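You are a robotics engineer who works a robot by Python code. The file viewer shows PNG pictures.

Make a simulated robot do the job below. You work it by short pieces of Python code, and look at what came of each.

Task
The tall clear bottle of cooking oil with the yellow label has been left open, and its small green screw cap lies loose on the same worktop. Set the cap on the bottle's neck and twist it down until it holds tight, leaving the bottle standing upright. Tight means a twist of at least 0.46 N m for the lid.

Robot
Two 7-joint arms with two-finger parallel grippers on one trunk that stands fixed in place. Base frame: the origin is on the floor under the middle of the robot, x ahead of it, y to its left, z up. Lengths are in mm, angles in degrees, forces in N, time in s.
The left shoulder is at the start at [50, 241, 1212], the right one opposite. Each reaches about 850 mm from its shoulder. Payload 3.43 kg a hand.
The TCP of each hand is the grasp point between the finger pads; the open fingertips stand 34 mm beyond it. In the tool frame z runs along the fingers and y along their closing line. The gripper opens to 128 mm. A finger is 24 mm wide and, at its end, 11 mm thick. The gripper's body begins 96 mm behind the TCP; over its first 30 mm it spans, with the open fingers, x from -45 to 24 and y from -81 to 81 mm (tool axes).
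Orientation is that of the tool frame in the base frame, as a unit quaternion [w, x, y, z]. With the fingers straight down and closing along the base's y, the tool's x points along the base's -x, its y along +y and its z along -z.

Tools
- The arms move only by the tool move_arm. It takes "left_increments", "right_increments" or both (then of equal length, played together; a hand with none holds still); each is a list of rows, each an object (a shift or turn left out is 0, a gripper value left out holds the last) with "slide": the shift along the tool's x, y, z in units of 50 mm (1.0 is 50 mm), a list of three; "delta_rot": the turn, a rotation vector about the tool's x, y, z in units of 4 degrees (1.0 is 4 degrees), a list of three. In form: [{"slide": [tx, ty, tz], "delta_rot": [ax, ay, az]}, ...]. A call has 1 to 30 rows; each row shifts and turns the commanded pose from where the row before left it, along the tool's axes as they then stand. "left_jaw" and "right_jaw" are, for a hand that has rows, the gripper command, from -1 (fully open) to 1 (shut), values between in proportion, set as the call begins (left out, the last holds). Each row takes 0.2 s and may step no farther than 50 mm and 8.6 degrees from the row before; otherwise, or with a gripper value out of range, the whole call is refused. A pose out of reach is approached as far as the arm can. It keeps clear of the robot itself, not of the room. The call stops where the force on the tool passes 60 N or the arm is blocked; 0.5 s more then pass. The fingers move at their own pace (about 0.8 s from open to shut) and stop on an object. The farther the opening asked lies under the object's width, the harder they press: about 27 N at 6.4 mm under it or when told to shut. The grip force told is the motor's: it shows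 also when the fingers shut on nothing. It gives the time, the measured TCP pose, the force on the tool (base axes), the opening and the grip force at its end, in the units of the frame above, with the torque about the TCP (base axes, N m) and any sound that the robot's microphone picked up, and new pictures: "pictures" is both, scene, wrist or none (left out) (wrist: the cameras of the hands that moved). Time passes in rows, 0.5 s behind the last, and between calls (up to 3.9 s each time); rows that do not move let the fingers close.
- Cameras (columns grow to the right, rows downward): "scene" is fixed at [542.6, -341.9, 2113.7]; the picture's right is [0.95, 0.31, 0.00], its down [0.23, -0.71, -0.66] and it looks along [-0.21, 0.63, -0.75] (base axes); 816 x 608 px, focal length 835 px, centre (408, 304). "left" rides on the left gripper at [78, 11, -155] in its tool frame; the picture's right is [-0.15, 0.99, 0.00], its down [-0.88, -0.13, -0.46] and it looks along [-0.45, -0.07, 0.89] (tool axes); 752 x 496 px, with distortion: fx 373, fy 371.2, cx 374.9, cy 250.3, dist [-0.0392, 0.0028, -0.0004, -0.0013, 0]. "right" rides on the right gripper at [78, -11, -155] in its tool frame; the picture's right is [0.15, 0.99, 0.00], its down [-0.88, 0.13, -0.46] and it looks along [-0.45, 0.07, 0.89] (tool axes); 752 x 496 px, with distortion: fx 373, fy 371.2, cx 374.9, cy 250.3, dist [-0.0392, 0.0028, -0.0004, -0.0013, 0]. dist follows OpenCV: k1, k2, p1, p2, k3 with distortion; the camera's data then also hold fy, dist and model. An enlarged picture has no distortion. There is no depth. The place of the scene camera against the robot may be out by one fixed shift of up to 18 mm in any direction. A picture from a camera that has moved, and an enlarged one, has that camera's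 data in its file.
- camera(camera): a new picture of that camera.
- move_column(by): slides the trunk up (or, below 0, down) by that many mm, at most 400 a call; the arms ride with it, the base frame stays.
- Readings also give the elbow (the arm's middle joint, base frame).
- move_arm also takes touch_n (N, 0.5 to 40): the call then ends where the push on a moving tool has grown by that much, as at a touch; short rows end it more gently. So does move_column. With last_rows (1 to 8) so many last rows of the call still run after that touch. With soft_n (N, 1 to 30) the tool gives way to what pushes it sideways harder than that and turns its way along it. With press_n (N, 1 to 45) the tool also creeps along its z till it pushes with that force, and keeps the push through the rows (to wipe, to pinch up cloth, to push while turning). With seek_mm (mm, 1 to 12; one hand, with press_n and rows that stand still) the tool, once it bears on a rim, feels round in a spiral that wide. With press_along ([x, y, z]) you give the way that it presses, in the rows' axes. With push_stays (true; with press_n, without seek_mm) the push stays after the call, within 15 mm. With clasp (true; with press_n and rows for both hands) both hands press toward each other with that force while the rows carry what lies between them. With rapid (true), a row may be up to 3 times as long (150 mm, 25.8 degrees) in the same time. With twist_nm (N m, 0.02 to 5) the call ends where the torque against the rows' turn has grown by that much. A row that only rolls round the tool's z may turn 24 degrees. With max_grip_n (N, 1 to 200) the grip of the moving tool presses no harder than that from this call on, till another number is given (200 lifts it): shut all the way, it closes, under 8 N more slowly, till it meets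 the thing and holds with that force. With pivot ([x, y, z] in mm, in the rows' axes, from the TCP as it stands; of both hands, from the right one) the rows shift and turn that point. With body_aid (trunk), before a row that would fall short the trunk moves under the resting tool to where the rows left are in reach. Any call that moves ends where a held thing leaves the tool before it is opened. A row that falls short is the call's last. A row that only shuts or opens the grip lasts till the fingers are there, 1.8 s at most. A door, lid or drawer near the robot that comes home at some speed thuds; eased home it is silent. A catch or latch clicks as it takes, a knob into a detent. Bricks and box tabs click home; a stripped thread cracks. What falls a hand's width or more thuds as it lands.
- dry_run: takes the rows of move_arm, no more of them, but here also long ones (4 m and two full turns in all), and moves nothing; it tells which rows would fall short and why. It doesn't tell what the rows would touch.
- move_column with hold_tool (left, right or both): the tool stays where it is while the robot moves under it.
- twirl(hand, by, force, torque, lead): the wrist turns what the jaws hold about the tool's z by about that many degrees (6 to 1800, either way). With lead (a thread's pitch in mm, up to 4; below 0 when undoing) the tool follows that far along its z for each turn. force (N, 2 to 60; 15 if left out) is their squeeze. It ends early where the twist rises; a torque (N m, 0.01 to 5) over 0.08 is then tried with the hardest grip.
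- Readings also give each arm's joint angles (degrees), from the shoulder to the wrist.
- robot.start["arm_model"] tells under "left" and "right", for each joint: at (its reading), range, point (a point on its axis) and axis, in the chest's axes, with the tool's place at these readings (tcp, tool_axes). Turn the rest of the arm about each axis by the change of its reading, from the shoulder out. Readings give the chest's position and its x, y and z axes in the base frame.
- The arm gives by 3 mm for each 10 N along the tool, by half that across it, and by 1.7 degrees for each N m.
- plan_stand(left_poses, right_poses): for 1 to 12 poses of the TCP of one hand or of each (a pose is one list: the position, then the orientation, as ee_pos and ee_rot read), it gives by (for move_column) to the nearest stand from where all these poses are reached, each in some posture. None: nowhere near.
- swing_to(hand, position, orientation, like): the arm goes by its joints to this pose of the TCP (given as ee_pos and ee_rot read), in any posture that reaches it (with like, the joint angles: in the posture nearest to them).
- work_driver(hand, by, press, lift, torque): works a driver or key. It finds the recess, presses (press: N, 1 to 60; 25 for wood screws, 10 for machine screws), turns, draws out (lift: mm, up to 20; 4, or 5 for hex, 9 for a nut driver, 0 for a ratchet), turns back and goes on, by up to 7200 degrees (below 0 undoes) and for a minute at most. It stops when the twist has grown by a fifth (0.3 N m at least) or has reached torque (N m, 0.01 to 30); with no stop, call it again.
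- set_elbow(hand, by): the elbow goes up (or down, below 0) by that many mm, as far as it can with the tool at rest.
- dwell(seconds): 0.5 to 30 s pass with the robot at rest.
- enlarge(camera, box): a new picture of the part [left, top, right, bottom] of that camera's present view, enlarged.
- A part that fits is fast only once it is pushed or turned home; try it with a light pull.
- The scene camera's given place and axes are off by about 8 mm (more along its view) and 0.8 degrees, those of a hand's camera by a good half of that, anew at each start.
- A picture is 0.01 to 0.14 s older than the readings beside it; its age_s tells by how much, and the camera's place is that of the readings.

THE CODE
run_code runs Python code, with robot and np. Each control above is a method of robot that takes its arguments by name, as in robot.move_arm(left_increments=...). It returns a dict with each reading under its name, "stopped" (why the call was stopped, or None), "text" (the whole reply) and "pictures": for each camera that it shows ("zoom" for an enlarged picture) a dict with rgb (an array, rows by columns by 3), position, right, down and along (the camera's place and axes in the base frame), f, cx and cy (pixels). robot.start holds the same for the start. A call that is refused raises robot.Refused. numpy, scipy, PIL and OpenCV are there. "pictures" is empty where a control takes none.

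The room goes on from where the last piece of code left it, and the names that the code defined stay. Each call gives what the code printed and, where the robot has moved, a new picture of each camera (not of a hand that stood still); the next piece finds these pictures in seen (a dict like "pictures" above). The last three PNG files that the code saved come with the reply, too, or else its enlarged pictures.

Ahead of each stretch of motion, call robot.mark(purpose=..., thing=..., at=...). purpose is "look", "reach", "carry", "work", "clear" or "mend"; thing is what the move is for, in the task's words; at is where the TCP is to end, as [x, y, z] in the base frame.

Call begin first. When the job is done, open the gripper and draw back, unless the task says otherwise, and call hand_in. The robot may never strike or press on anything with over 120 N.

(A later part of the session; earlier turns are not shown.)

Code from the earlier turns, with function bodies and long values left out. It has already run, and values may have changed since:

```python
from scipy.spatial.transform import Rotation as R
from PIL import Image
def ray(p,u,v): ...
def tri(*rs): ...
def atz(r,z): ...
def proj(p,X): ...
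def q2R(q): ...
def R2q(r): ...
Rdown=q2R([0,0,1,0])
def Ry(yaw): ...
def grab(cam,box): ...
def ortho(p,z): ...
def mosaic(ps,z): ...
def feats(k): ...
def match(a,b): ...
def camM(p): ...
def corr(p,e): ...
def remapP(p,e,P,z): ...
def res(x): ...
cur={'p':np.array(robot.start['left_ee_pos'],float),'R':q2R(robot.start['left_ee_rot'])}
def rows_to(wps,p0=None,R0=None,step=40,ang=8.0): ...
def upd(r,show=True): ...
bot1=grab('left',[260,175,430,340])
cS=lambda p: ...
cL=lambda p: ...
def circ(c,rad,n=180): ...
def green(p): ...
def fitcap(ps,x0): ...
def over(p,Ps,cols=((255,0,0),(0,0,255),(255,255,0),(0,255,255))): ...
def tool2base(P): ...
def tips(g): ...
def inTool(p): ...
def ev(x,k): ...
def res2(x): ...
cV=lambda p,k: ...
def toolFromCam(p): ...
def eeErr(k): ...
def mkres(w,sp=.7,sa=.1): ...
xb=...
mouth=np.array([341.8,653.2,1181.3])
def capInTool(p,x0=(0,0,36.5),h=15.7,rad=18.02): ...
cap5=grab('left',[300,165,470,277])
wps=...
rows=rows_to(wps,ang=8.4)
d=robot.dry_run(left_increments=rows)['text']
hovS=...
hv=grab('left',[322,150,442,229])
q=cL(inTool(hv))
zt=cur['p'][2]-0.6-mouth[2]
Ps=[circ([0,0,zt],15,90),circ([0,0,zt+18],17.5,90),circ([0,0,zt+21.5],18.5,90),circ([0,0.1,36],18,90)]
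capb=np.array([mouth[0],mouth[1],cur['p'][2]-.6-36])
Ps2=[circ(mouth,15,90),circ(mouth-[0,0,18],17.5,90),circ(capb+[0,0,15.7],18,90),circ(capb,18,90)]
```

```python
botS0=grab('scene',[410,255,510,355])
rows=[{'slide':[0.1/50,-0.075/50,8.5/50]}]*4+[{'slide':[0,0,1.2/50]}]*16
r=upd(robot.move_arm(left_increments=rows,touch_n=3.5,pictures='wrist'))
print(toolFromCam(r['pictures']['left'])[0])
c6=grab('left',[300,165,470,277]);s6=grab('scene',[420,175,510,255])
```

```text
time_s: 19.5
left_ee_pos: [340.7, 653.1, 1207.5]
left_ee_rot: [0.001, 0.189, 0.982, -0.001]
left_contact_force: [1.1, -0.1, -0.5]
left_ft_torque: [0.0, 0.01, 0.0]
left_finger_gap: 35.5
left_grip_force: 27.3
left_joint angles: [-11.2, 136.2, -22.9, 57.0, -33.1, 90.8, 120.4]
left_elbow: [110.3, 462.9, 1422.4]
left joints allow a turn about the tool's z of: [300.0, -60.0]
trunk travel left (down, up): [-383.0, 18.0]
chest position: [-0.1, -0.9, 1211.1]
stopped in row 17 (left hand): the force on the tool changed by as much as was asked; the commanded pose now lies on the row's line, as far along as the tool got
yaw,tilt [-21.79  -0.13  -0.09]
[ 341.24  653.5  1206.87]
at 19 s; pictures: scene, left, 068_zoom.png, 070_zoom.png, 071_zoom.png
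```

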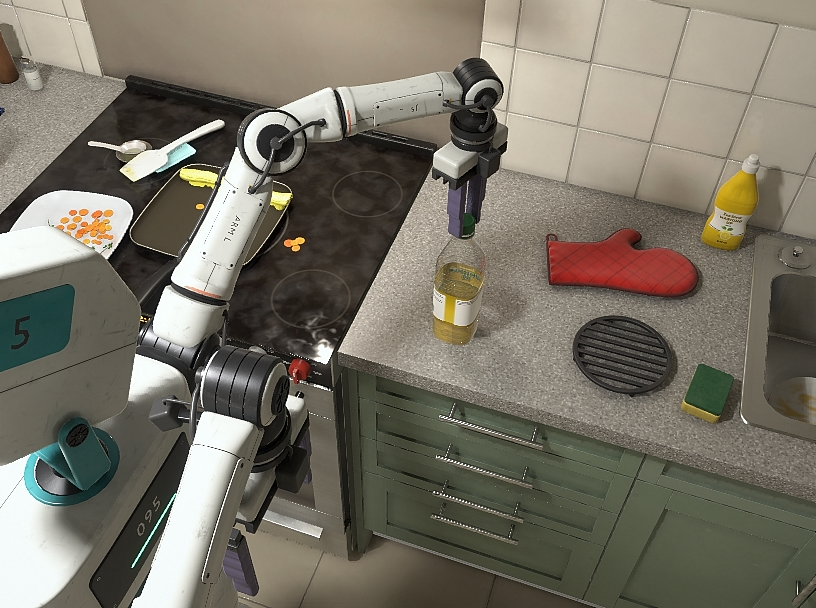

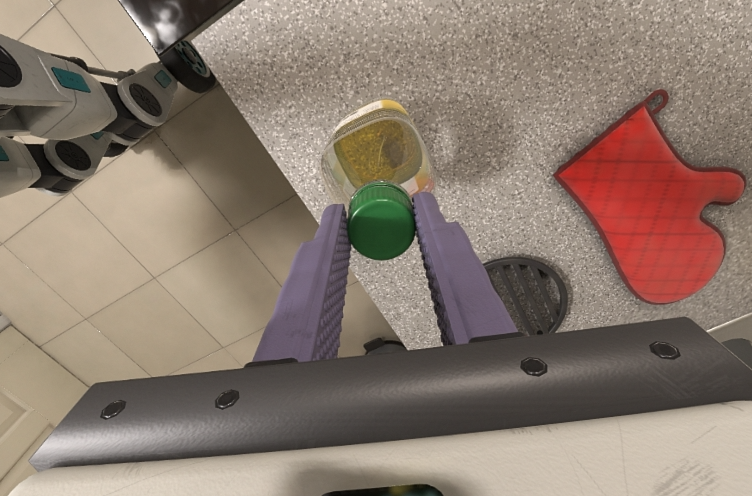

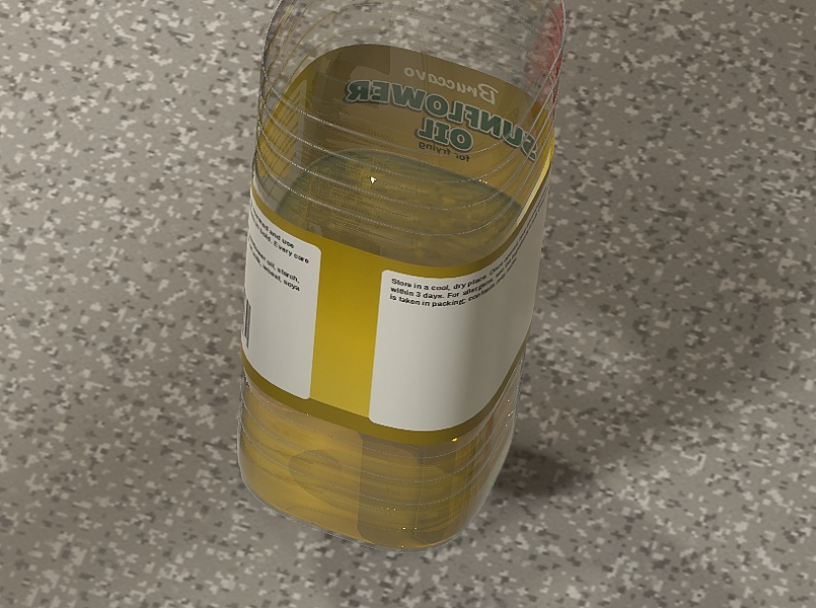

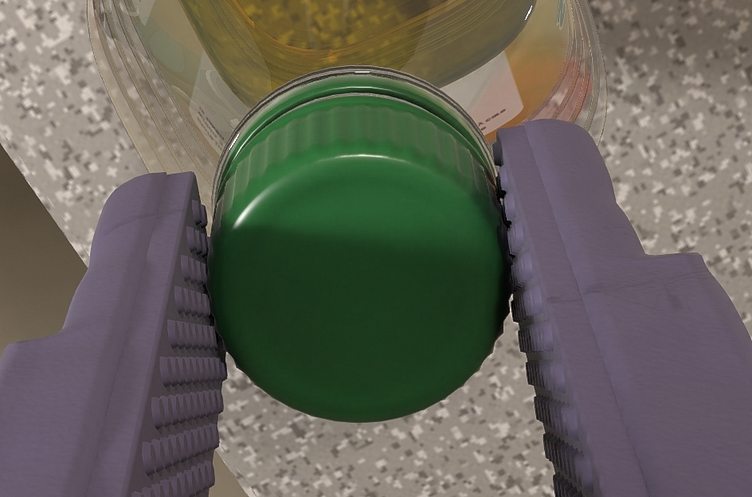

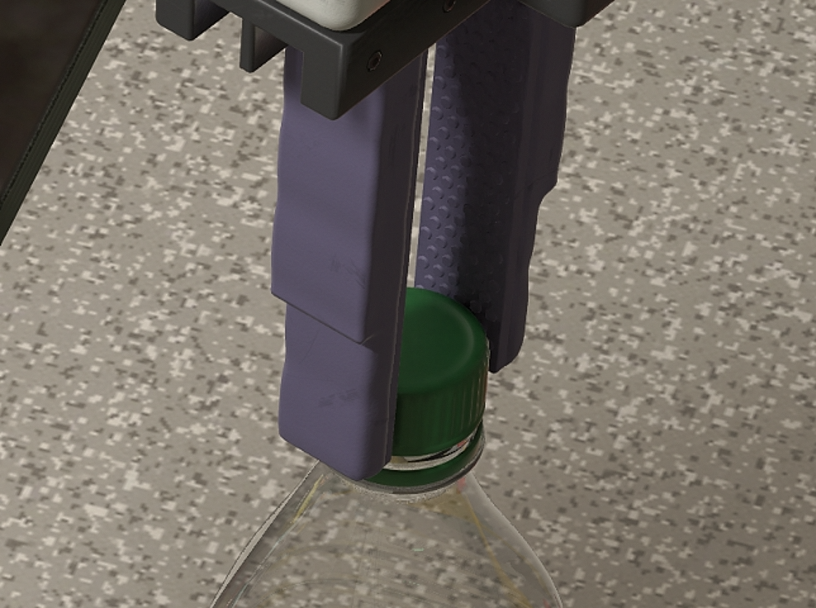

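```python
robot.mark(purpose='work',thing='small green screw cap',at=[341,653.2,1203])
r=upd(robot.move_arm(left_increments=[{'slide':[0,0,0]}]*2+[{'delta_rot':[0,0,2.5]}]*12,press_n=12,twist_nm=0.3,pictures='wrist'))
c7=grab('left',[300,165,470,277]);s7=grab('scene',[420,175,510,255]);b7=grab('scene',[410,255,510,355])
```

```text
time_s: 22.7
left_ee_pos: [342.1, 652.1, 1205.8]
left_ee_rot: [-0.001, 0.944, 0.329, 0.003]
left_contact_force: [2.4, 0.4, 9.4]
left_ft_torque: [0.07, 0.01, -0.02]
left_finger_gap: 35.5
left_grip_force: 27.3
left_joint angles: [-6.8, 125.4, -5.5, 57.6, -53.3, 98.0, 9.2]
left_elbow: [90.6, 497.5, 1384.2]
left joints allow a turn about the tool's z of: [180.0, -180.0]
trunk travel left (down, up): [-383.0, 18.0]
chest position: [-0.1, -0.5, 1211.0]
yaw,tilt [-141.57    0.36    0.  ]
at 23 s; pictures: scene, left, 074_zoom.png, 075_zoom.png, 076_zoom.png
```

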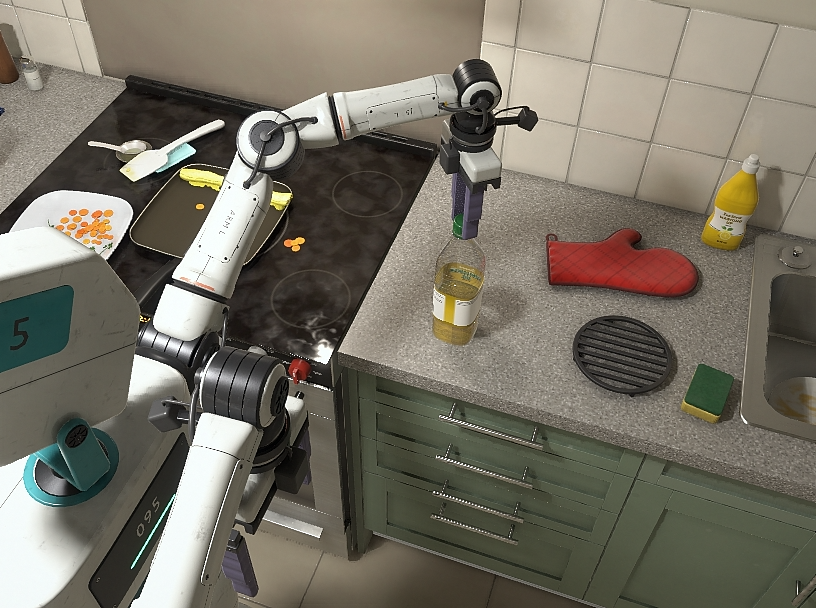

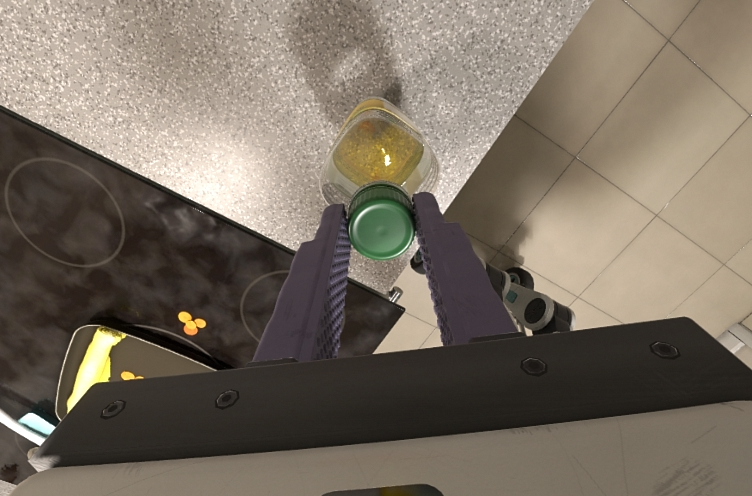

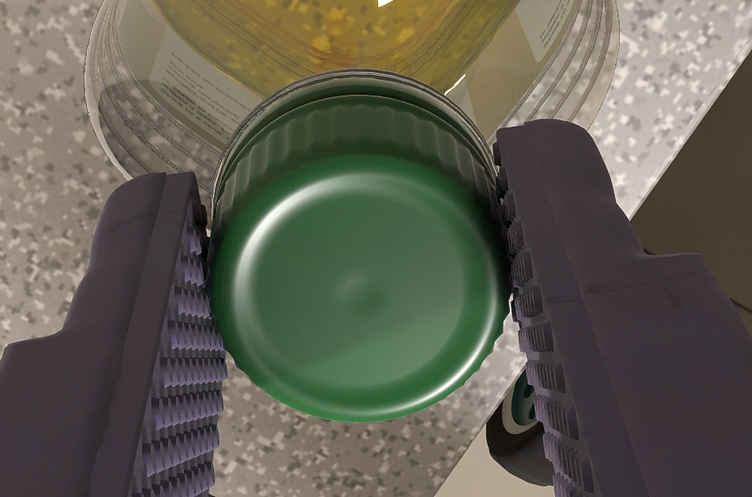

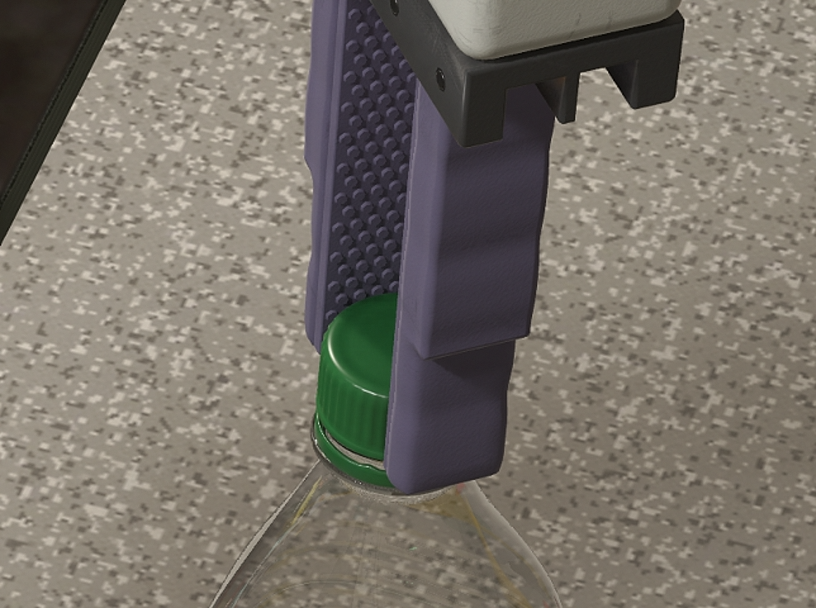

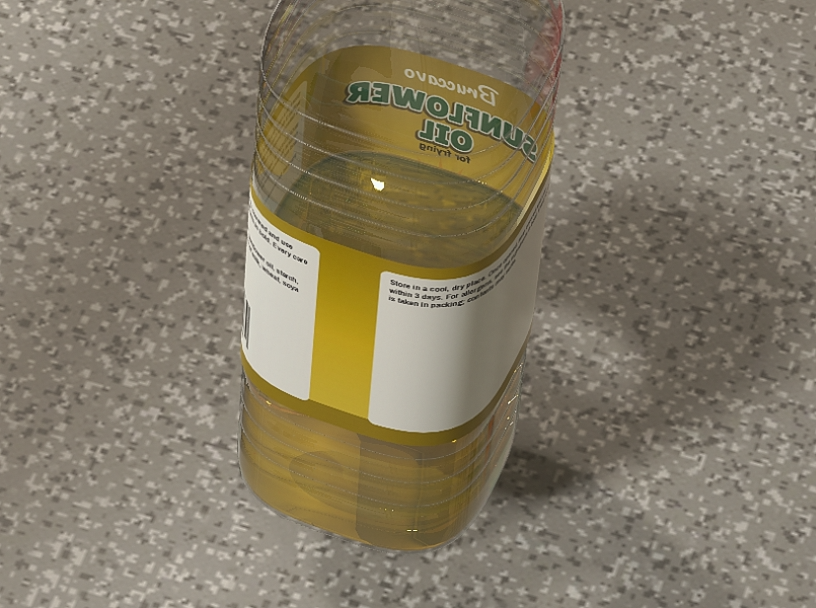

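```python
r=upd(robot.move_arm(left_increments=[{'delta_rot':[0,0,2.5]}]*17,press_n=22,twist_nm=0.3,pictures='wrist'))
c8=grab('left',[300,165,470,277]);s8=grab('scene',[420,175,510,255]);b8=grab('scene',[410,255,510,355])
```

```text
time_s: 26.9
left_ee_pos: [340.5, 649.1, 1204.9]
left_ee_rot: [0.006, -0.411, 0.912, -0.002]
left_contact_force: [0.1, 0.2, 21.8]
left_ft_torque: [-0.12, 0.1, 0.27]
left_finger_gap: 35.5
left_grip_force: 27.3
left_joint angles: [-6.5, 116.1, 11.0, 58.7, -68.7, 105.6, -155.7]
left_elbow: [86.3, 519.7, 1346.2]
left joints allow a turn about the tool's z of: [10.0, -350.0]
trunk travel left (down, up): [-383.0, 18.0]
chest position: [-0.4, -2.6, 1210.7]
yaw,tilt [48.52 -0.53 -0.49]
at 27 s; pictures: scene, left, 079_zoom.png, 080_zoom.png, 081_zoom.png
```

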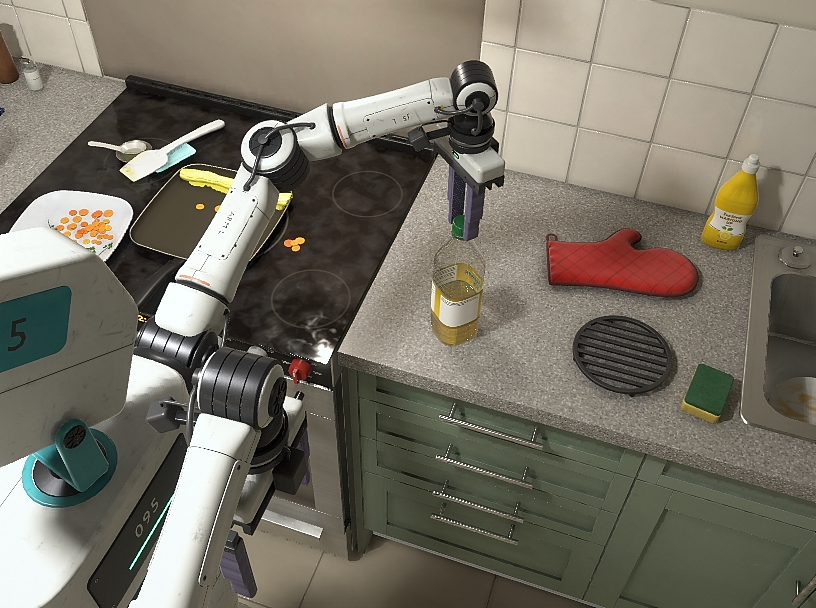

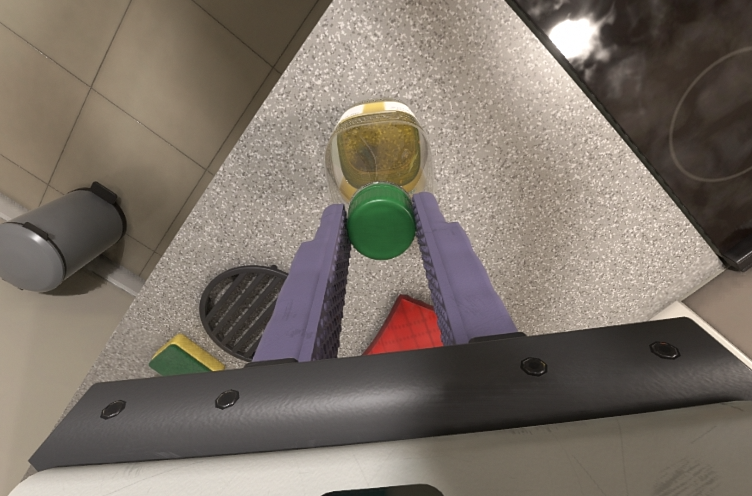

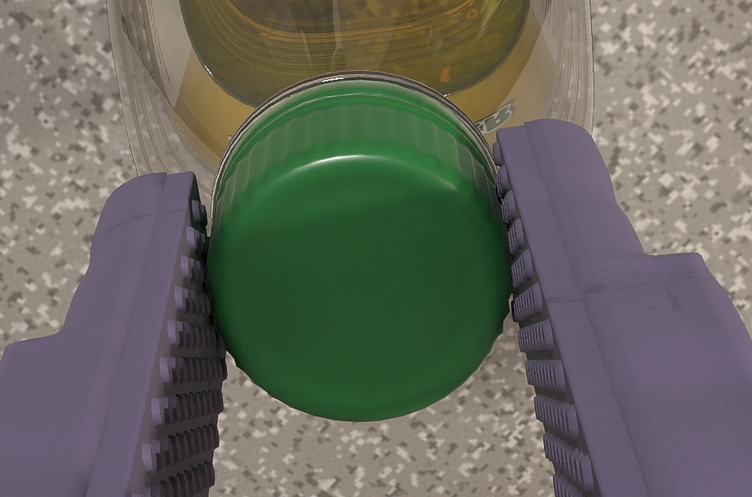

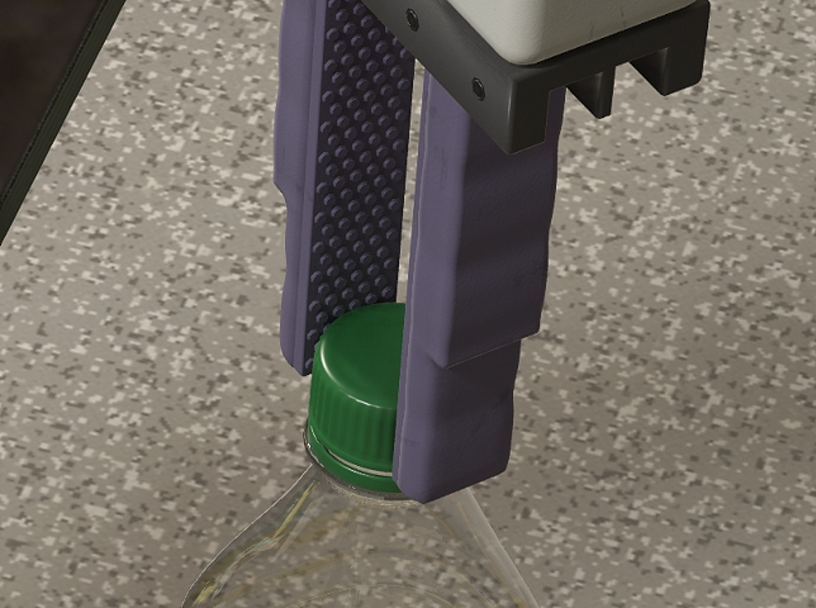

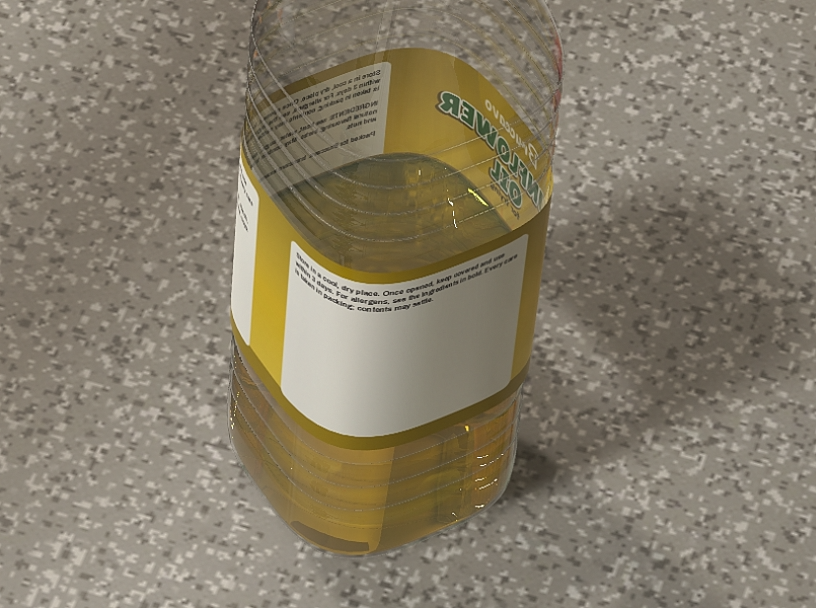

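```python
def stripe(p,uvs,c):
    out=[]
    for uv in uvs:
        o,d=ray(cS(p),*uv);ts=np.linspace(1200,1700,5001);P=o+ts[:,None]*d
        i=np.argmax(np.linalg.norm(P[:,:2]-c,axis=1)<38.5);out.append(P[i])
    m=np.mean(out,0);return np.array(out),np.degrees(np.arctan2(*(m[:2]-c)[::-1]))%360
print(stripe(botS0,[(311,399),(369,420)],mouth[:2]))
print(stripe(b8,[(249,350),(281,389)],np.array([340.5,650.5])))
print(tri(ray(cS(botS0),311,399),ray(cV(bot1,'L1'),429,91)),tri(ray(cS(botS0),369,420),ray(cV(bot1,'L1'),392,78)))
print(tri(ray(cS(botS0),321,250),ray(cV(bot1,'L1'),428,150)),tri(ray(cS(botS0),382,269),ray(cV(bot1,'L1'),384,134)))
def Rs(psi,up=1):
    z=np.array([np.cos(np.radians(psi)),np.sin(np.radians(psi)),0]);x=np.array([0,0,up*1.])
    return R.from_matrix(np.c_[x,np.cross(z,x),z])
rp=np.array(r['right_ee_pos']);rR=q2R(r['right_ee_rot'])
B=np.array([365,385.])
print('left',robot.dry_run(left_increments=rows_to([([340.5,649,1245],Ry(48.5)),([*B,1245],Ry(82)),([*B,1245],Ry(10))],step=60,ang=15))['text'])
for psi in (65,77,85):
  for up in (1,-1):
    z=Rs(psi).apply([0,0,1]);G=np.r_[B,1085]
    print(psi,up,robot.dry_run(right_increments=rows_to([(G-130*z,Rs(psi,up)),(G,Rs(psi,up))],rp,rR,step=50,ang=8.4))['text'])
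```

```text
(array([[329.4 , 616.76, 968.44],
       [347.93, 615.21, 967.87]]), np.float64(265.1870837947905))
(array([[ 360.76,  422.07, 1212.53],
       [ 319.65,  618.14,  967.65]]), np.float64(269.87045975673783))
(array([330.09, 614.52, 971.17]), [np.float64(0.1420132068879051), np.float64(0.14201320688780278)]) (array([348.14, 612.83, 970.57]), [np.float64(0.3253300588307359), np.float64(0.32533005883072763)])
(array([ 328.56,  616.86, 1033.96]), [np.float64(0.2268270471696899), np.float64(0.22682704716977273)]) (array([ 347.55,  613.3 , 1036.59]), [np.float64(0.4544589503323532), np.float64(0.45445895033248757)])
left every row is in reach
65 1 right hand would fall short: row 20 (row 20: the arm would meet the robot's body; short by 16.0 mm and 0.0 degrees; no clear posture reaches the last pose from here; it does with the tool turned by [0.0, 0.0, 15.0] degrees about the base axes; with body_aid the robot looks for a place from which the rows are in reach)
65 -1 right hand would fall short: row 8, 9, 10, 11, 12, 13 (row 8: the arm would meet the robot's body; short by 7.0 mm and 2.0 degrees; no clear posture reaches the last pose from here; it does with the tool turned by [-10.0, 5.0, 11.0] degrees about the base axes; with body_aid the robot looks for a place from which the rows are in reach)
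77 1 every row is in reach
77 -1 right hand would fall short: row 17 (row 17: the arm would meet the robot's body; short by 19.0 mm and 0.0 degrees; another posture of the arm reaches the last pose; with body_aid the robot looks for a place from which the rows are in reach)
85 1 every row is in reach
85 -1 every row is in reach
at 27 s; pictures: scene
```

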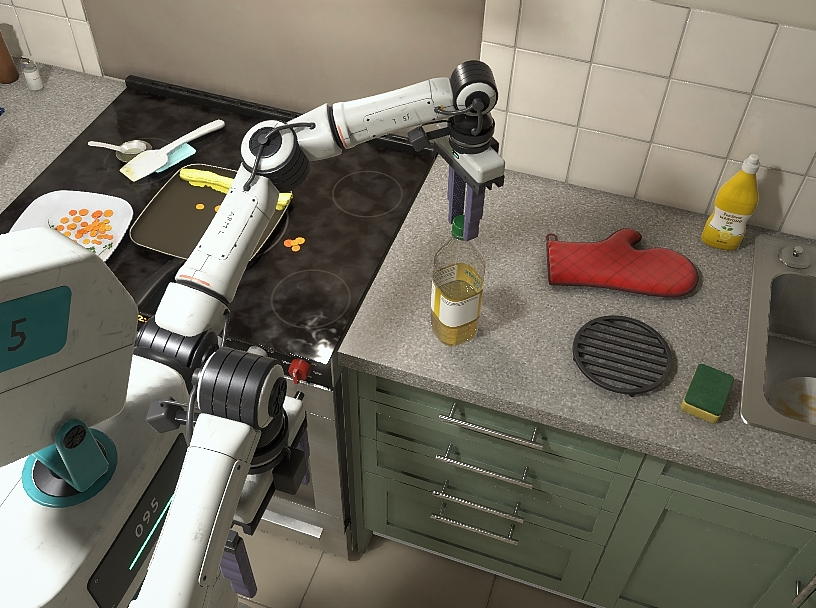

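```python
robot.mark(purpose='carry',thing='bottle of cooking oil',at=[365,385,1250])
r=upd(robot.move_arm(left_increments=[{'slide':[0,0,-4/50]}]*6,pictures='wrist'))
c9=grab('left',[300,165,470,277]);s9=grab('scene',[420,165,510,245]);b9=grab('scene',[380,185,550,365])
```

```text
time_s: 28.3
left_ee_pos: [342.1, 653.6, 1213.9]
left_ee_rot: [0.0, -0.406, 0.914, -0.002]
left_contact_force: [0.6, 0.8, -4.4]
left_ft_torque: [-0.02, -0.02, 0.02]
left_finger_gap: 35.5
left_grip_force: 26.7
left_joint angles: [-8.8, 118.0, 12.0, 55.6, -67.3, 106.7, -157.8]
left_elbow: [90.6, 511.6, 1357.1]
left joints allow a turn about the tool's z of: [10.0, -350.0]
trunk travel left (down, up): [-383.0, 18.0]
chest position: [0.1, 0.9, 1212.0]
yaw,tilt [47.9   0.09 -0.21]
at 28 s; pictures: scene, left, 092_zoom.png, 093_zoom.png, 094_zoom.png
```

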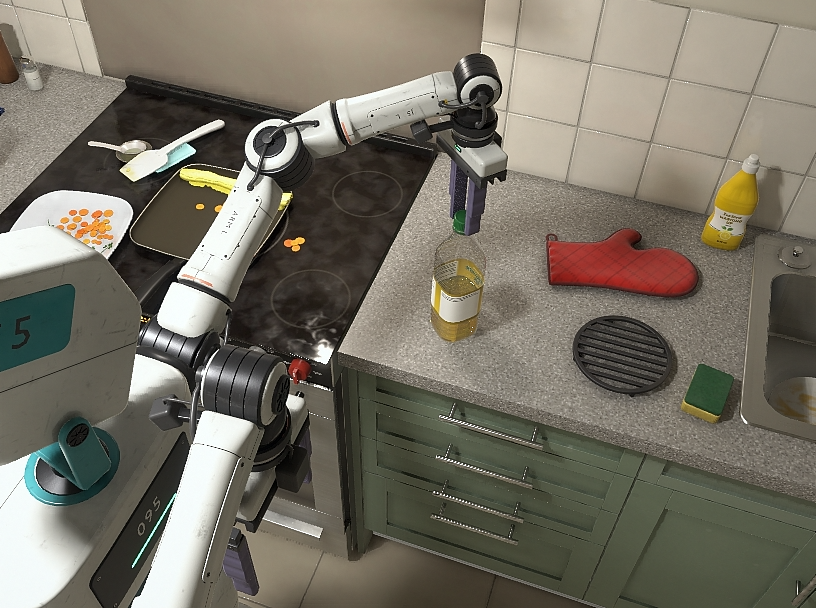

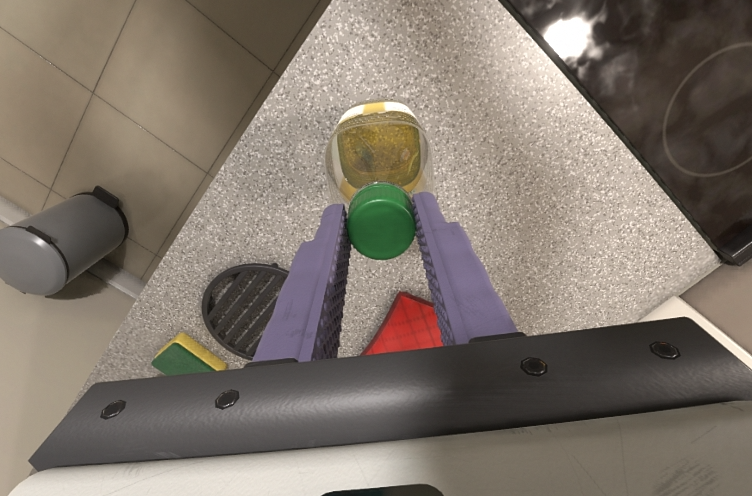

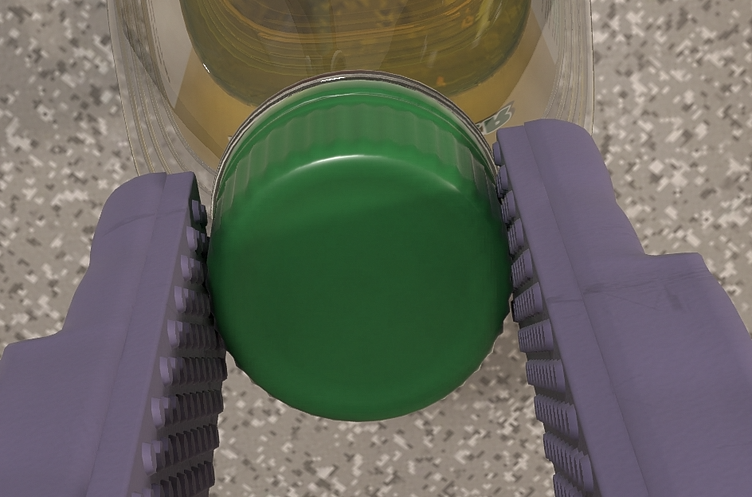

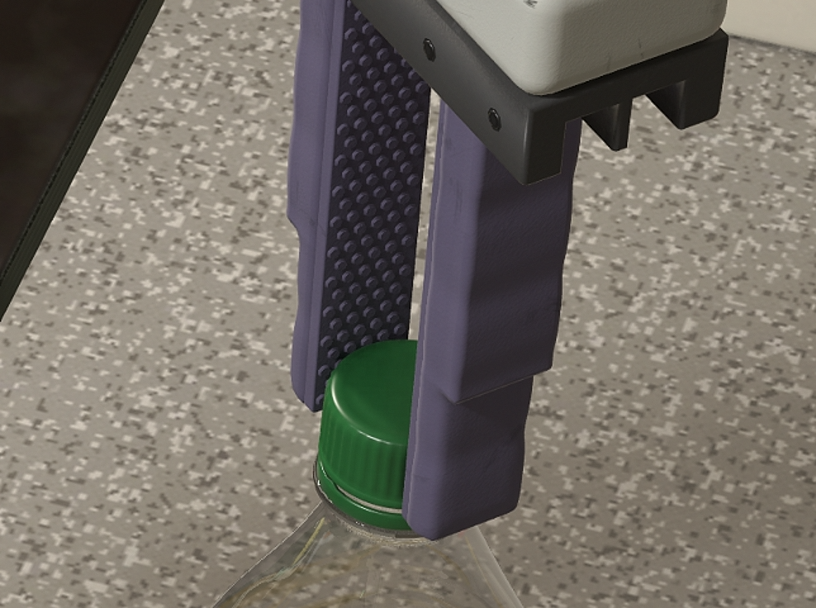

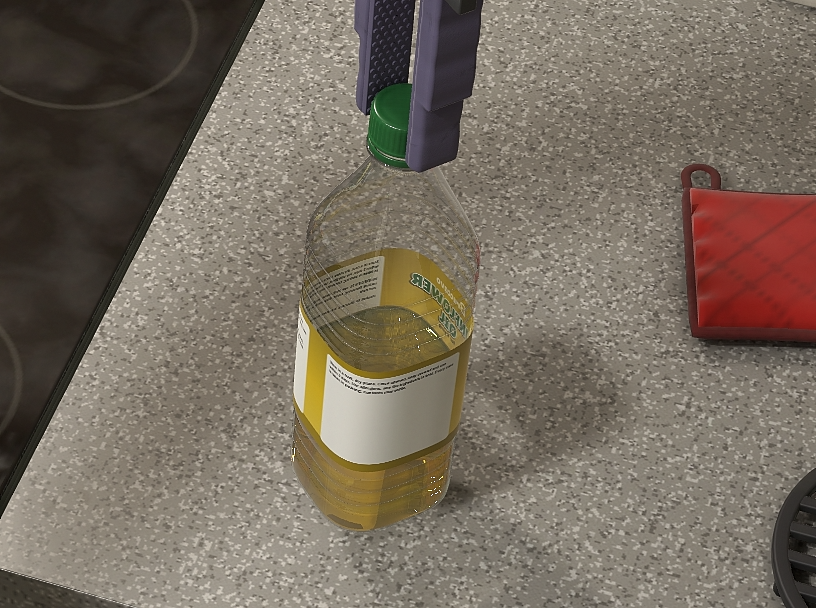

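```python
def rows_from(ps,Rs_):
    out=[]
    for i in range(1,len(ps)):
        out.append({'slide':[float(a) for a in Rs_[i-1].inv().apply(ps[i]-ps[i-1])/50],'delta_rot':[float(a) for a in np.degrees((Rs_[i-1].inv()*Rs_[i]).as_rotvec())/4]})
    return out
def smooth(ctrl,Ra,Rb,n):
    t=np.linspace(0,1,n+1);s_=3*t**2-2*t**3;ctrl=np.array(ctrl,float)
    from math import comb
    k=len(ctrl)-1
    ps=sum(comb(k,i)*((1-s_)**(k-i)*s_**i)[:,None]*ctrl[i] for i in range(k+1))
    rv=(Ra.inv()*Rb).as_rotvec()
    return rows_from(ps,[Ra*R.from_rotvec(rv*a) for a in s_])
def updb(r):
    upd(r,False);print('\n'.join(l for l in r['text'].split('\n') if not l.startswith('chest axes')))
    print('yaw,tilt',(cur['R']*Rdown.inv()).as_euler('ZYX',degrees=True));return r
rp=np.array(r['right_ee_pos']);rR=q2R(r['right_ee_rot'])
psi=85.5;zdir=Rs(psi).apply([0,0,1]);G=np.r_[B,1080]
Lr=smooth([cur['p'],cur['p']+[0,-10,45],[360,450,1250],[*B,1250]],cur['R'],Ry(90.3),24)
Rrw=smooth([rp,G-125*zdir],rR,Rs(psi),24)
d=robot.dry_run(left_increments=Lr+[{}]*4,right_increments=Rrw+[{'slide':[0,0,125/4/50]}]*4)['text'];print(d)
if 'every row' in d:
    robot.mark(purpose='carry',thing='bottle of cooking oil',at=[365,385,1250])
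    r=updb(robot.move_arm(left_increments=Lr,right_increments=Rrw,pictures='wrist'))
```

```text
every row is in reach
time_s: 33.6
left_ee_pos: [364.7, 385.3, 1250.2]
left_ee_rot: [0.0, 0.711, -0.703, 0.0]
left_contact_force: [0.1, -0.6, -4.7]
left_ft_torque: [0.0, -0.03, 0.02]
left_finger_gap: 35.5
left_grip_force: 27.4
left_joint angles: [-1.4, 136.3, 16.4, 95.1, -42.2, 96.1, -74.0]
left_elbow: [76.1, 452.4, 1440.6]
right_ee_pos: [356.2, 260.9, 1080.1]
right_ee_rot: [-0.479, 0.52, 0.48, 0.52]
right_contact_force: [0.7, 0.2, -0.4]
right_ft_torque: [-0.03, 0.02, 0.01]
right_finger_gap: 128.1
right_grip_force: 0.0
right_joint angles: [79.1, 8.5, -103.7, 102.6, -60.2, -16.7, -42.8]
right_elbow: [350.6, -267.9, 1150.7]
left joints allow a turn about the tool's z of: [110.0, -250.0]
right joints allow a turn about the tool's z of: [360.0, -160.0]
trunk travel left (down, up): [-383.0, 18.0]
chest position: [-0.1, 0.1, 1212.4]
yaw,tilt [90.65  0.    0.  ]
at 34 s; pictures: scene, right, left
```

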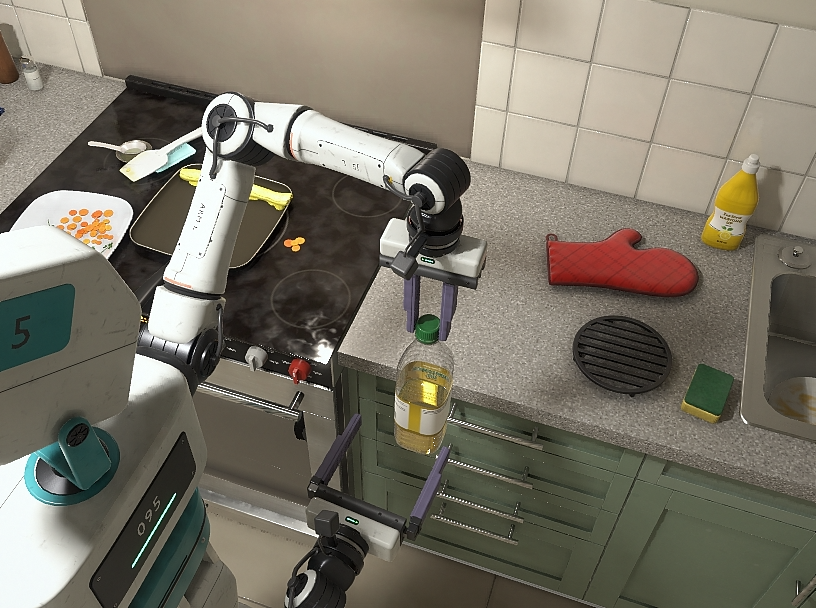

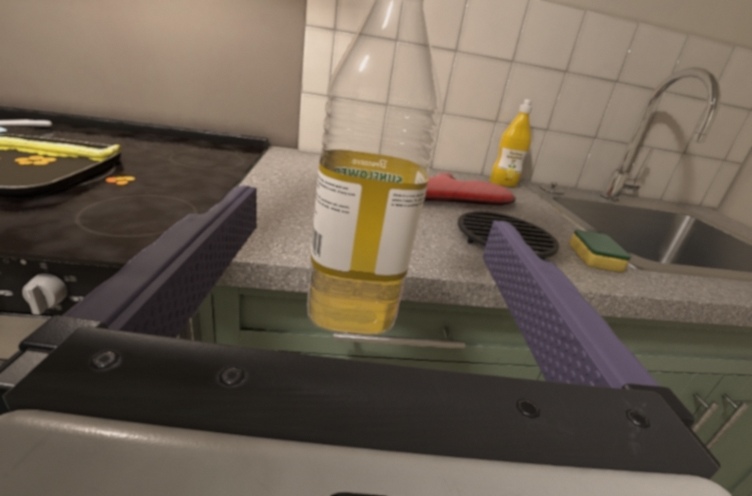

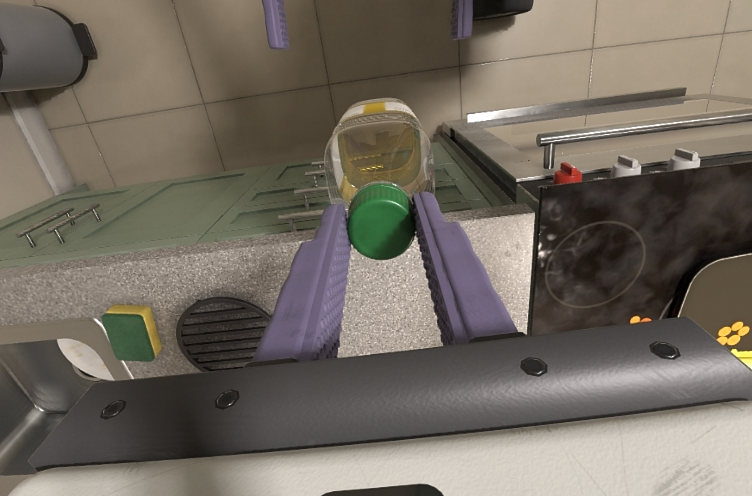

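```python
rp=np.array(r['right_ee_pos']);rR=q2R(r['right_ee_rot'])
ax=cur['p']+cur['R'].apply([0,0,170])
print(rR.inv().apply(ax-rp))
rz=grab('right',[220,110,540,340]);q=corr(rz,xb[12:18])
def onplane(rr_,p0,n):
    o,d=rr_;return o+d*((p0-o)@n)/(d@n)
P=np.array([ax+rR.apply([h,w,0]) for h in np.arange(-120,60,8) for w in (-40,0,40)])
P2=np.array([ax+rR.apply([h,w,-40]) for h in np.arange(-70,20,8) for w in (-9.3,9.3)])
Image.fromarray(over(q,[P,P2])).resize((1504,994),Image.LANCZOS).save('rb.png')
lz=seen['left'];q=cL(lz)
Pf=np.array([rp+rR.apply([12,w,34]) for w in (-64.8,64.8)]);print(proj(q,Pf))
```

```text
[  0.22  -1.59 124.68]
[[456.4   36.79]
 [281.97  47.22]]
at 34 s; pictures: rb.png
```

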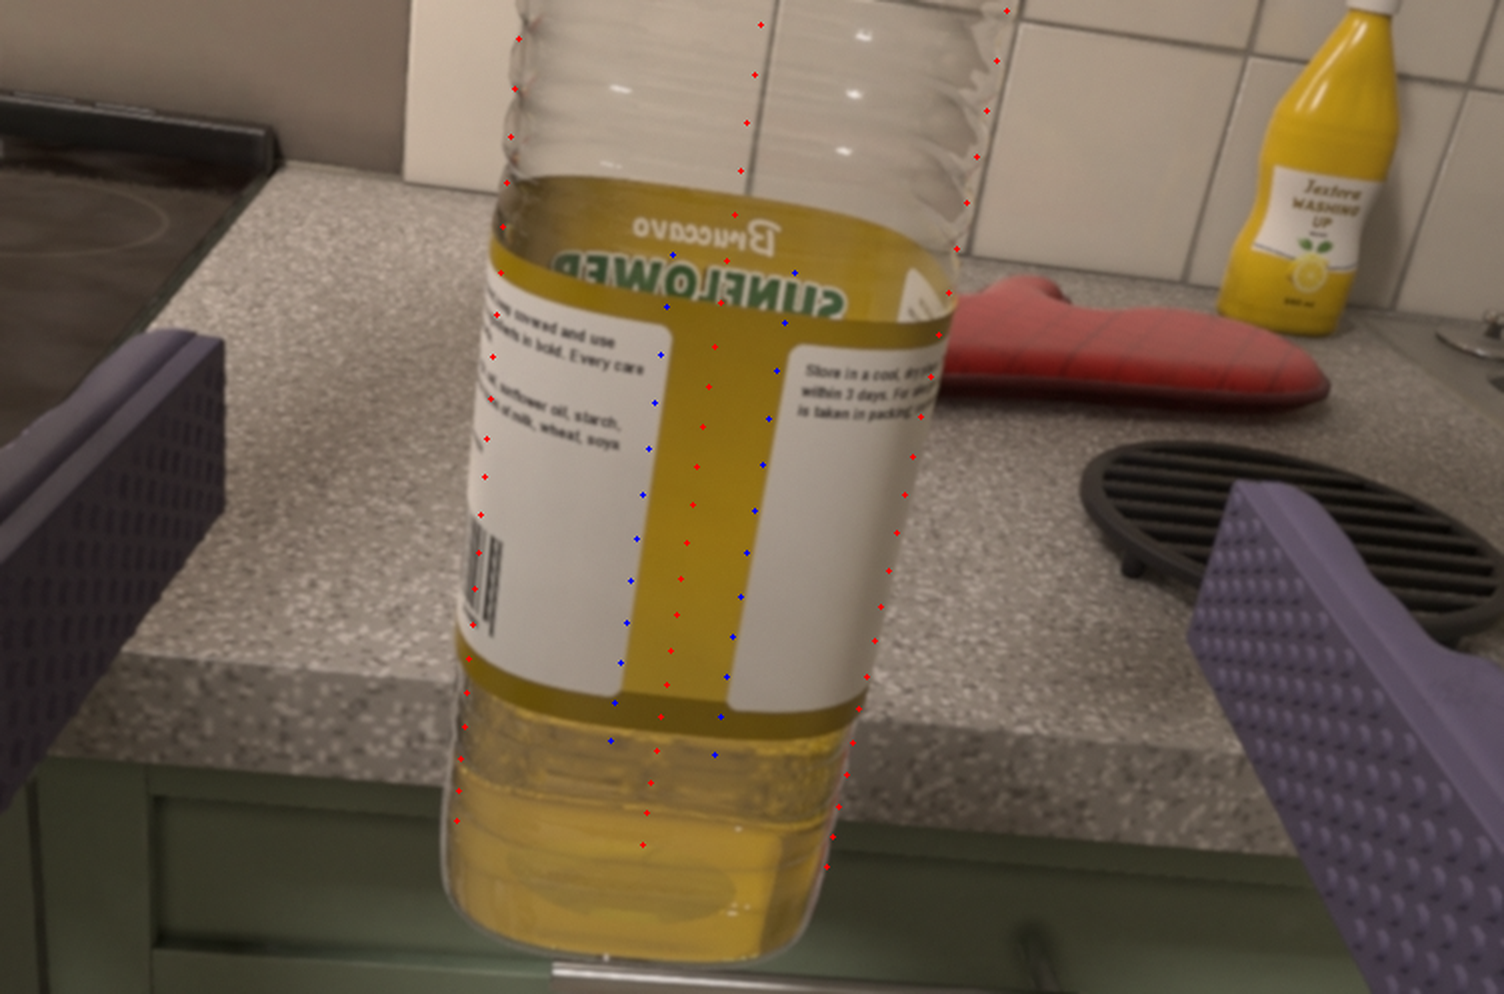

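```python
robot.mark(purpose='reach',thing='bottle of cooking oil',at=[364.5,385.3,1080])
Gp=rp+rR.apply([0,-2.0,124.7])
r=robot.move_arm(right_increments=smooth([rp,Gp],rR,Rs(86.5),7),right_jaw=-0.7,pictures='none')
rp=np.array(r['right_ee_pos']);rR=q2R(r['right_ee_rot']);upd(r,False)
off=rR.inv().apply(cur['p']+cur['R'].apply([0,0,170])-rp);print(off,r['left_contact_force'],r['right_contact_force'],r['stopped'])
if abs(off[1])<2.5 and abs(off[2])<6 and not r['stopped']:
    r=updb(robot.move_arm(right_increments=[{'slide':[0,float(off[1])/2/50,0]}]+[{'slide':[0,0,0]}]*5,right_jaw=1.0,max_grip_n=20,pictures='wrist'))
g1=grab('scene',[340,280,520,470]);g2=grab('left',[230,60,530,280])
```

```text
[ 0.2   0.44 -0.67] [-0.1, 0.7, -4.9] [0.3, 0.7, 0.5] None
time_s: 37.7
left_ee_pos: [364.9, 385.4, 1250.2]
left_ee_rot: [-0.001, 0.71, -0.704, 0.0]
left_contact_force: [0.5, 0.4, -4.6]
left_mean force: [0.68, 0.01, -4.96]
left_ft_torque: [0.01, -0.1, -0.04]
left_finger_gap: 35.5
left_grip_force: 27.1
left_joint angles: [-1.3, 136.3, 16.4, 95.1, -42.3, 96.1, -74.0]
left_elbow: [72.6, 449.5, 1438.7]
right_ee_pos: [364.5, 386.0, 1080.0]
right_ee_rot: [-0.486, 0.516, 0.483, 0.515]
right_contact_force: [-0.6, -0.2, 0.1]
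right_mean force: [-0.39, -0.2, 0.82]
right_ft_torque: [0.02, 0.01, 0.05]
right_finger_gap: 77.1
right_grip_force: 15.7
right_joint angles: [69.3, -13.6, -93.2, 74.6, -72.4, -4.7, -37.2]
right_elbow: [324.7, -148.3, 1107.3]
right joints allow a turn about the tool's z of: [320.0, -80.0]
trunk travel left (down, up): [-383.0, 18.0]
chest position: [0.1, 0.2, 1211.3]
yaw,tilt [90.49 -0.08 -0.08]
at 38 s; pictures: scene, right, 102_zoom.png, 103_zoom.png
```

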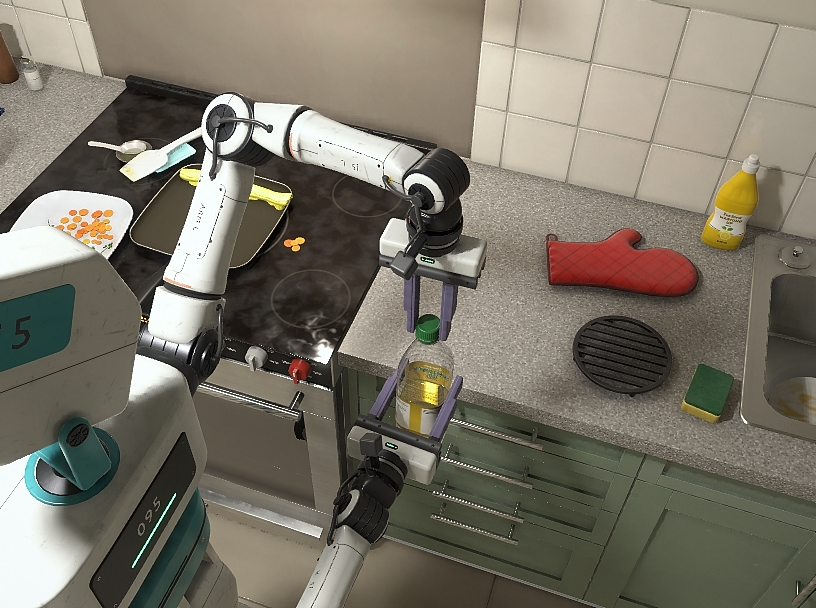

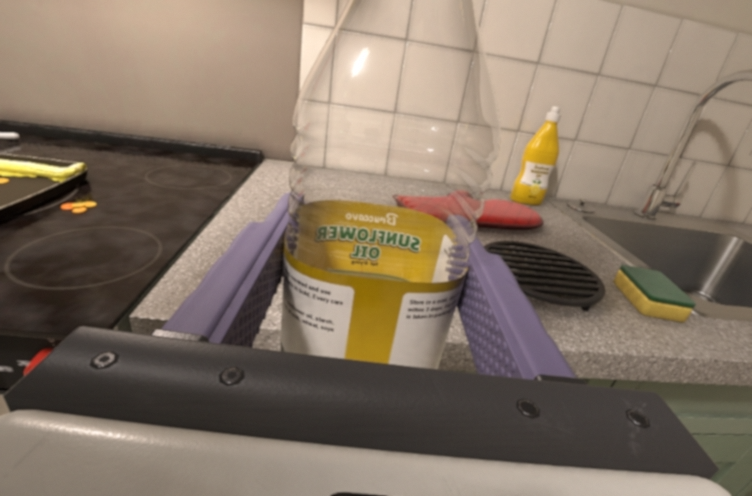

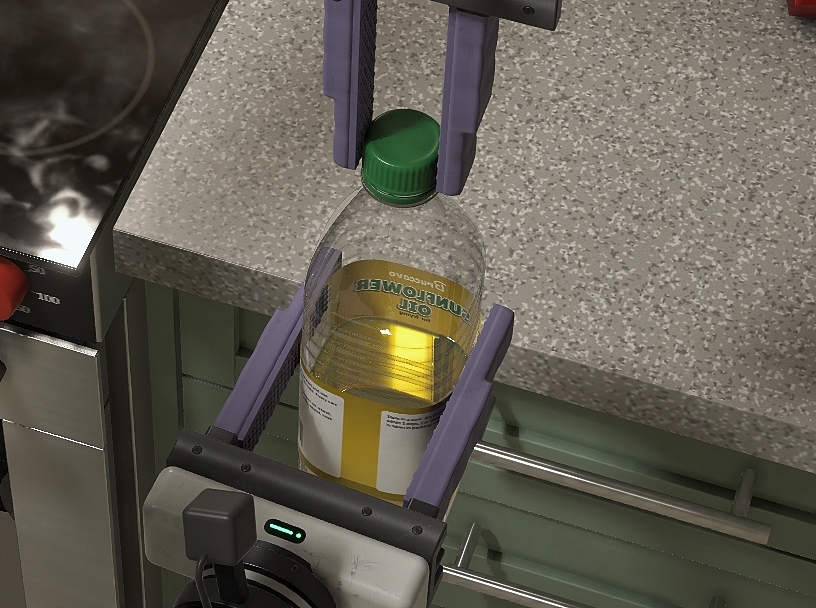

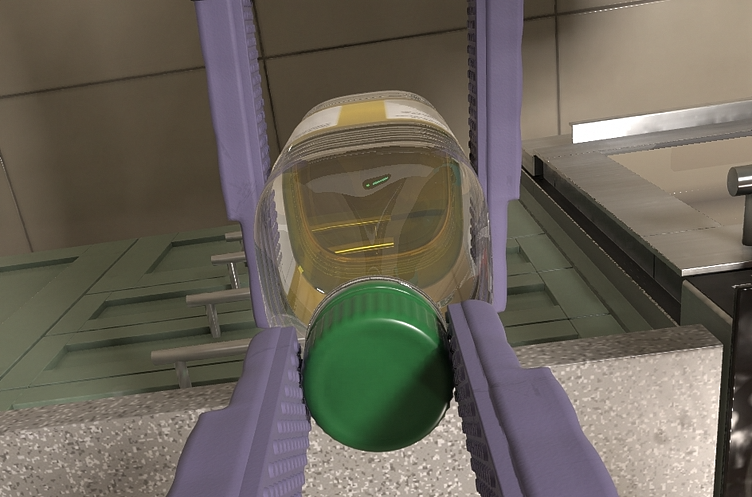

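```python
robot.mark(purpose='work',thing='small green screw cap',at=[364.9,385.4,1250])
r=updb(robot.move_arm(left_increments=[{'slide':[0,0,0.018/50],'delta_rot':[0,0,0.5]}]*30,twist_nm=0.62,pictures='wrist'))
g3=grab('scene',[340,280,520,470]);g4=grab('left',[230,60,530,280]);g5=grab('scene',[395,300,465,360])
```

```text
time_s: 40.5
left_ee_pos: [365.6, 386.2, 1250.4]
left_ee_rot: [0.004, -0.657, 0.754, -0.005]
left_contact_force: [1.0, 0.9, -5.3]
left_ft_torque: [-0.01, -0.08, -0.04]
left_finger_gap: 35.5
left_grip_force: 27.2
left_joint angles: [-1.8, 134.7, 18.4, 95.3, -43.9, 96.7, -81.1]
left_elbow: [75.9, 456.3, 1432.7]
right_ee_pos: [367.6, 386.3, 1079.0]
right_ee_rot: [-0.48, 0.517, 0.479, 0.522]
right_contact_force: [-1.2, 0.0, 0.7]
right_ft_torque: [0.02, -0.09, -0.01]
right_finger_gap: 77.2
right_grip_force: 16.1
right_joint angles: [71.0, -13.9, -95.4, 74.4, -70.1, -7.5, -37.6]
right_elbow: [329.9, -146.9, 1114.4]
left joints allow a turn about the tool's z of: [100.0, -260.0]
trunk travel left (down, up): [-383.0, 18.0]
chest position: [0.1, 0.1, 1211.3]
stopped in row 6 (left hand): the torque grew by the amount asked; the commanded pose is now the measured one
yaw,tilt [82.13  0.03 -0.73]
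at 41 s; pictures: scene, right, left, 106_zoom.png, 107_zoom.png, 108_zoom.png
```

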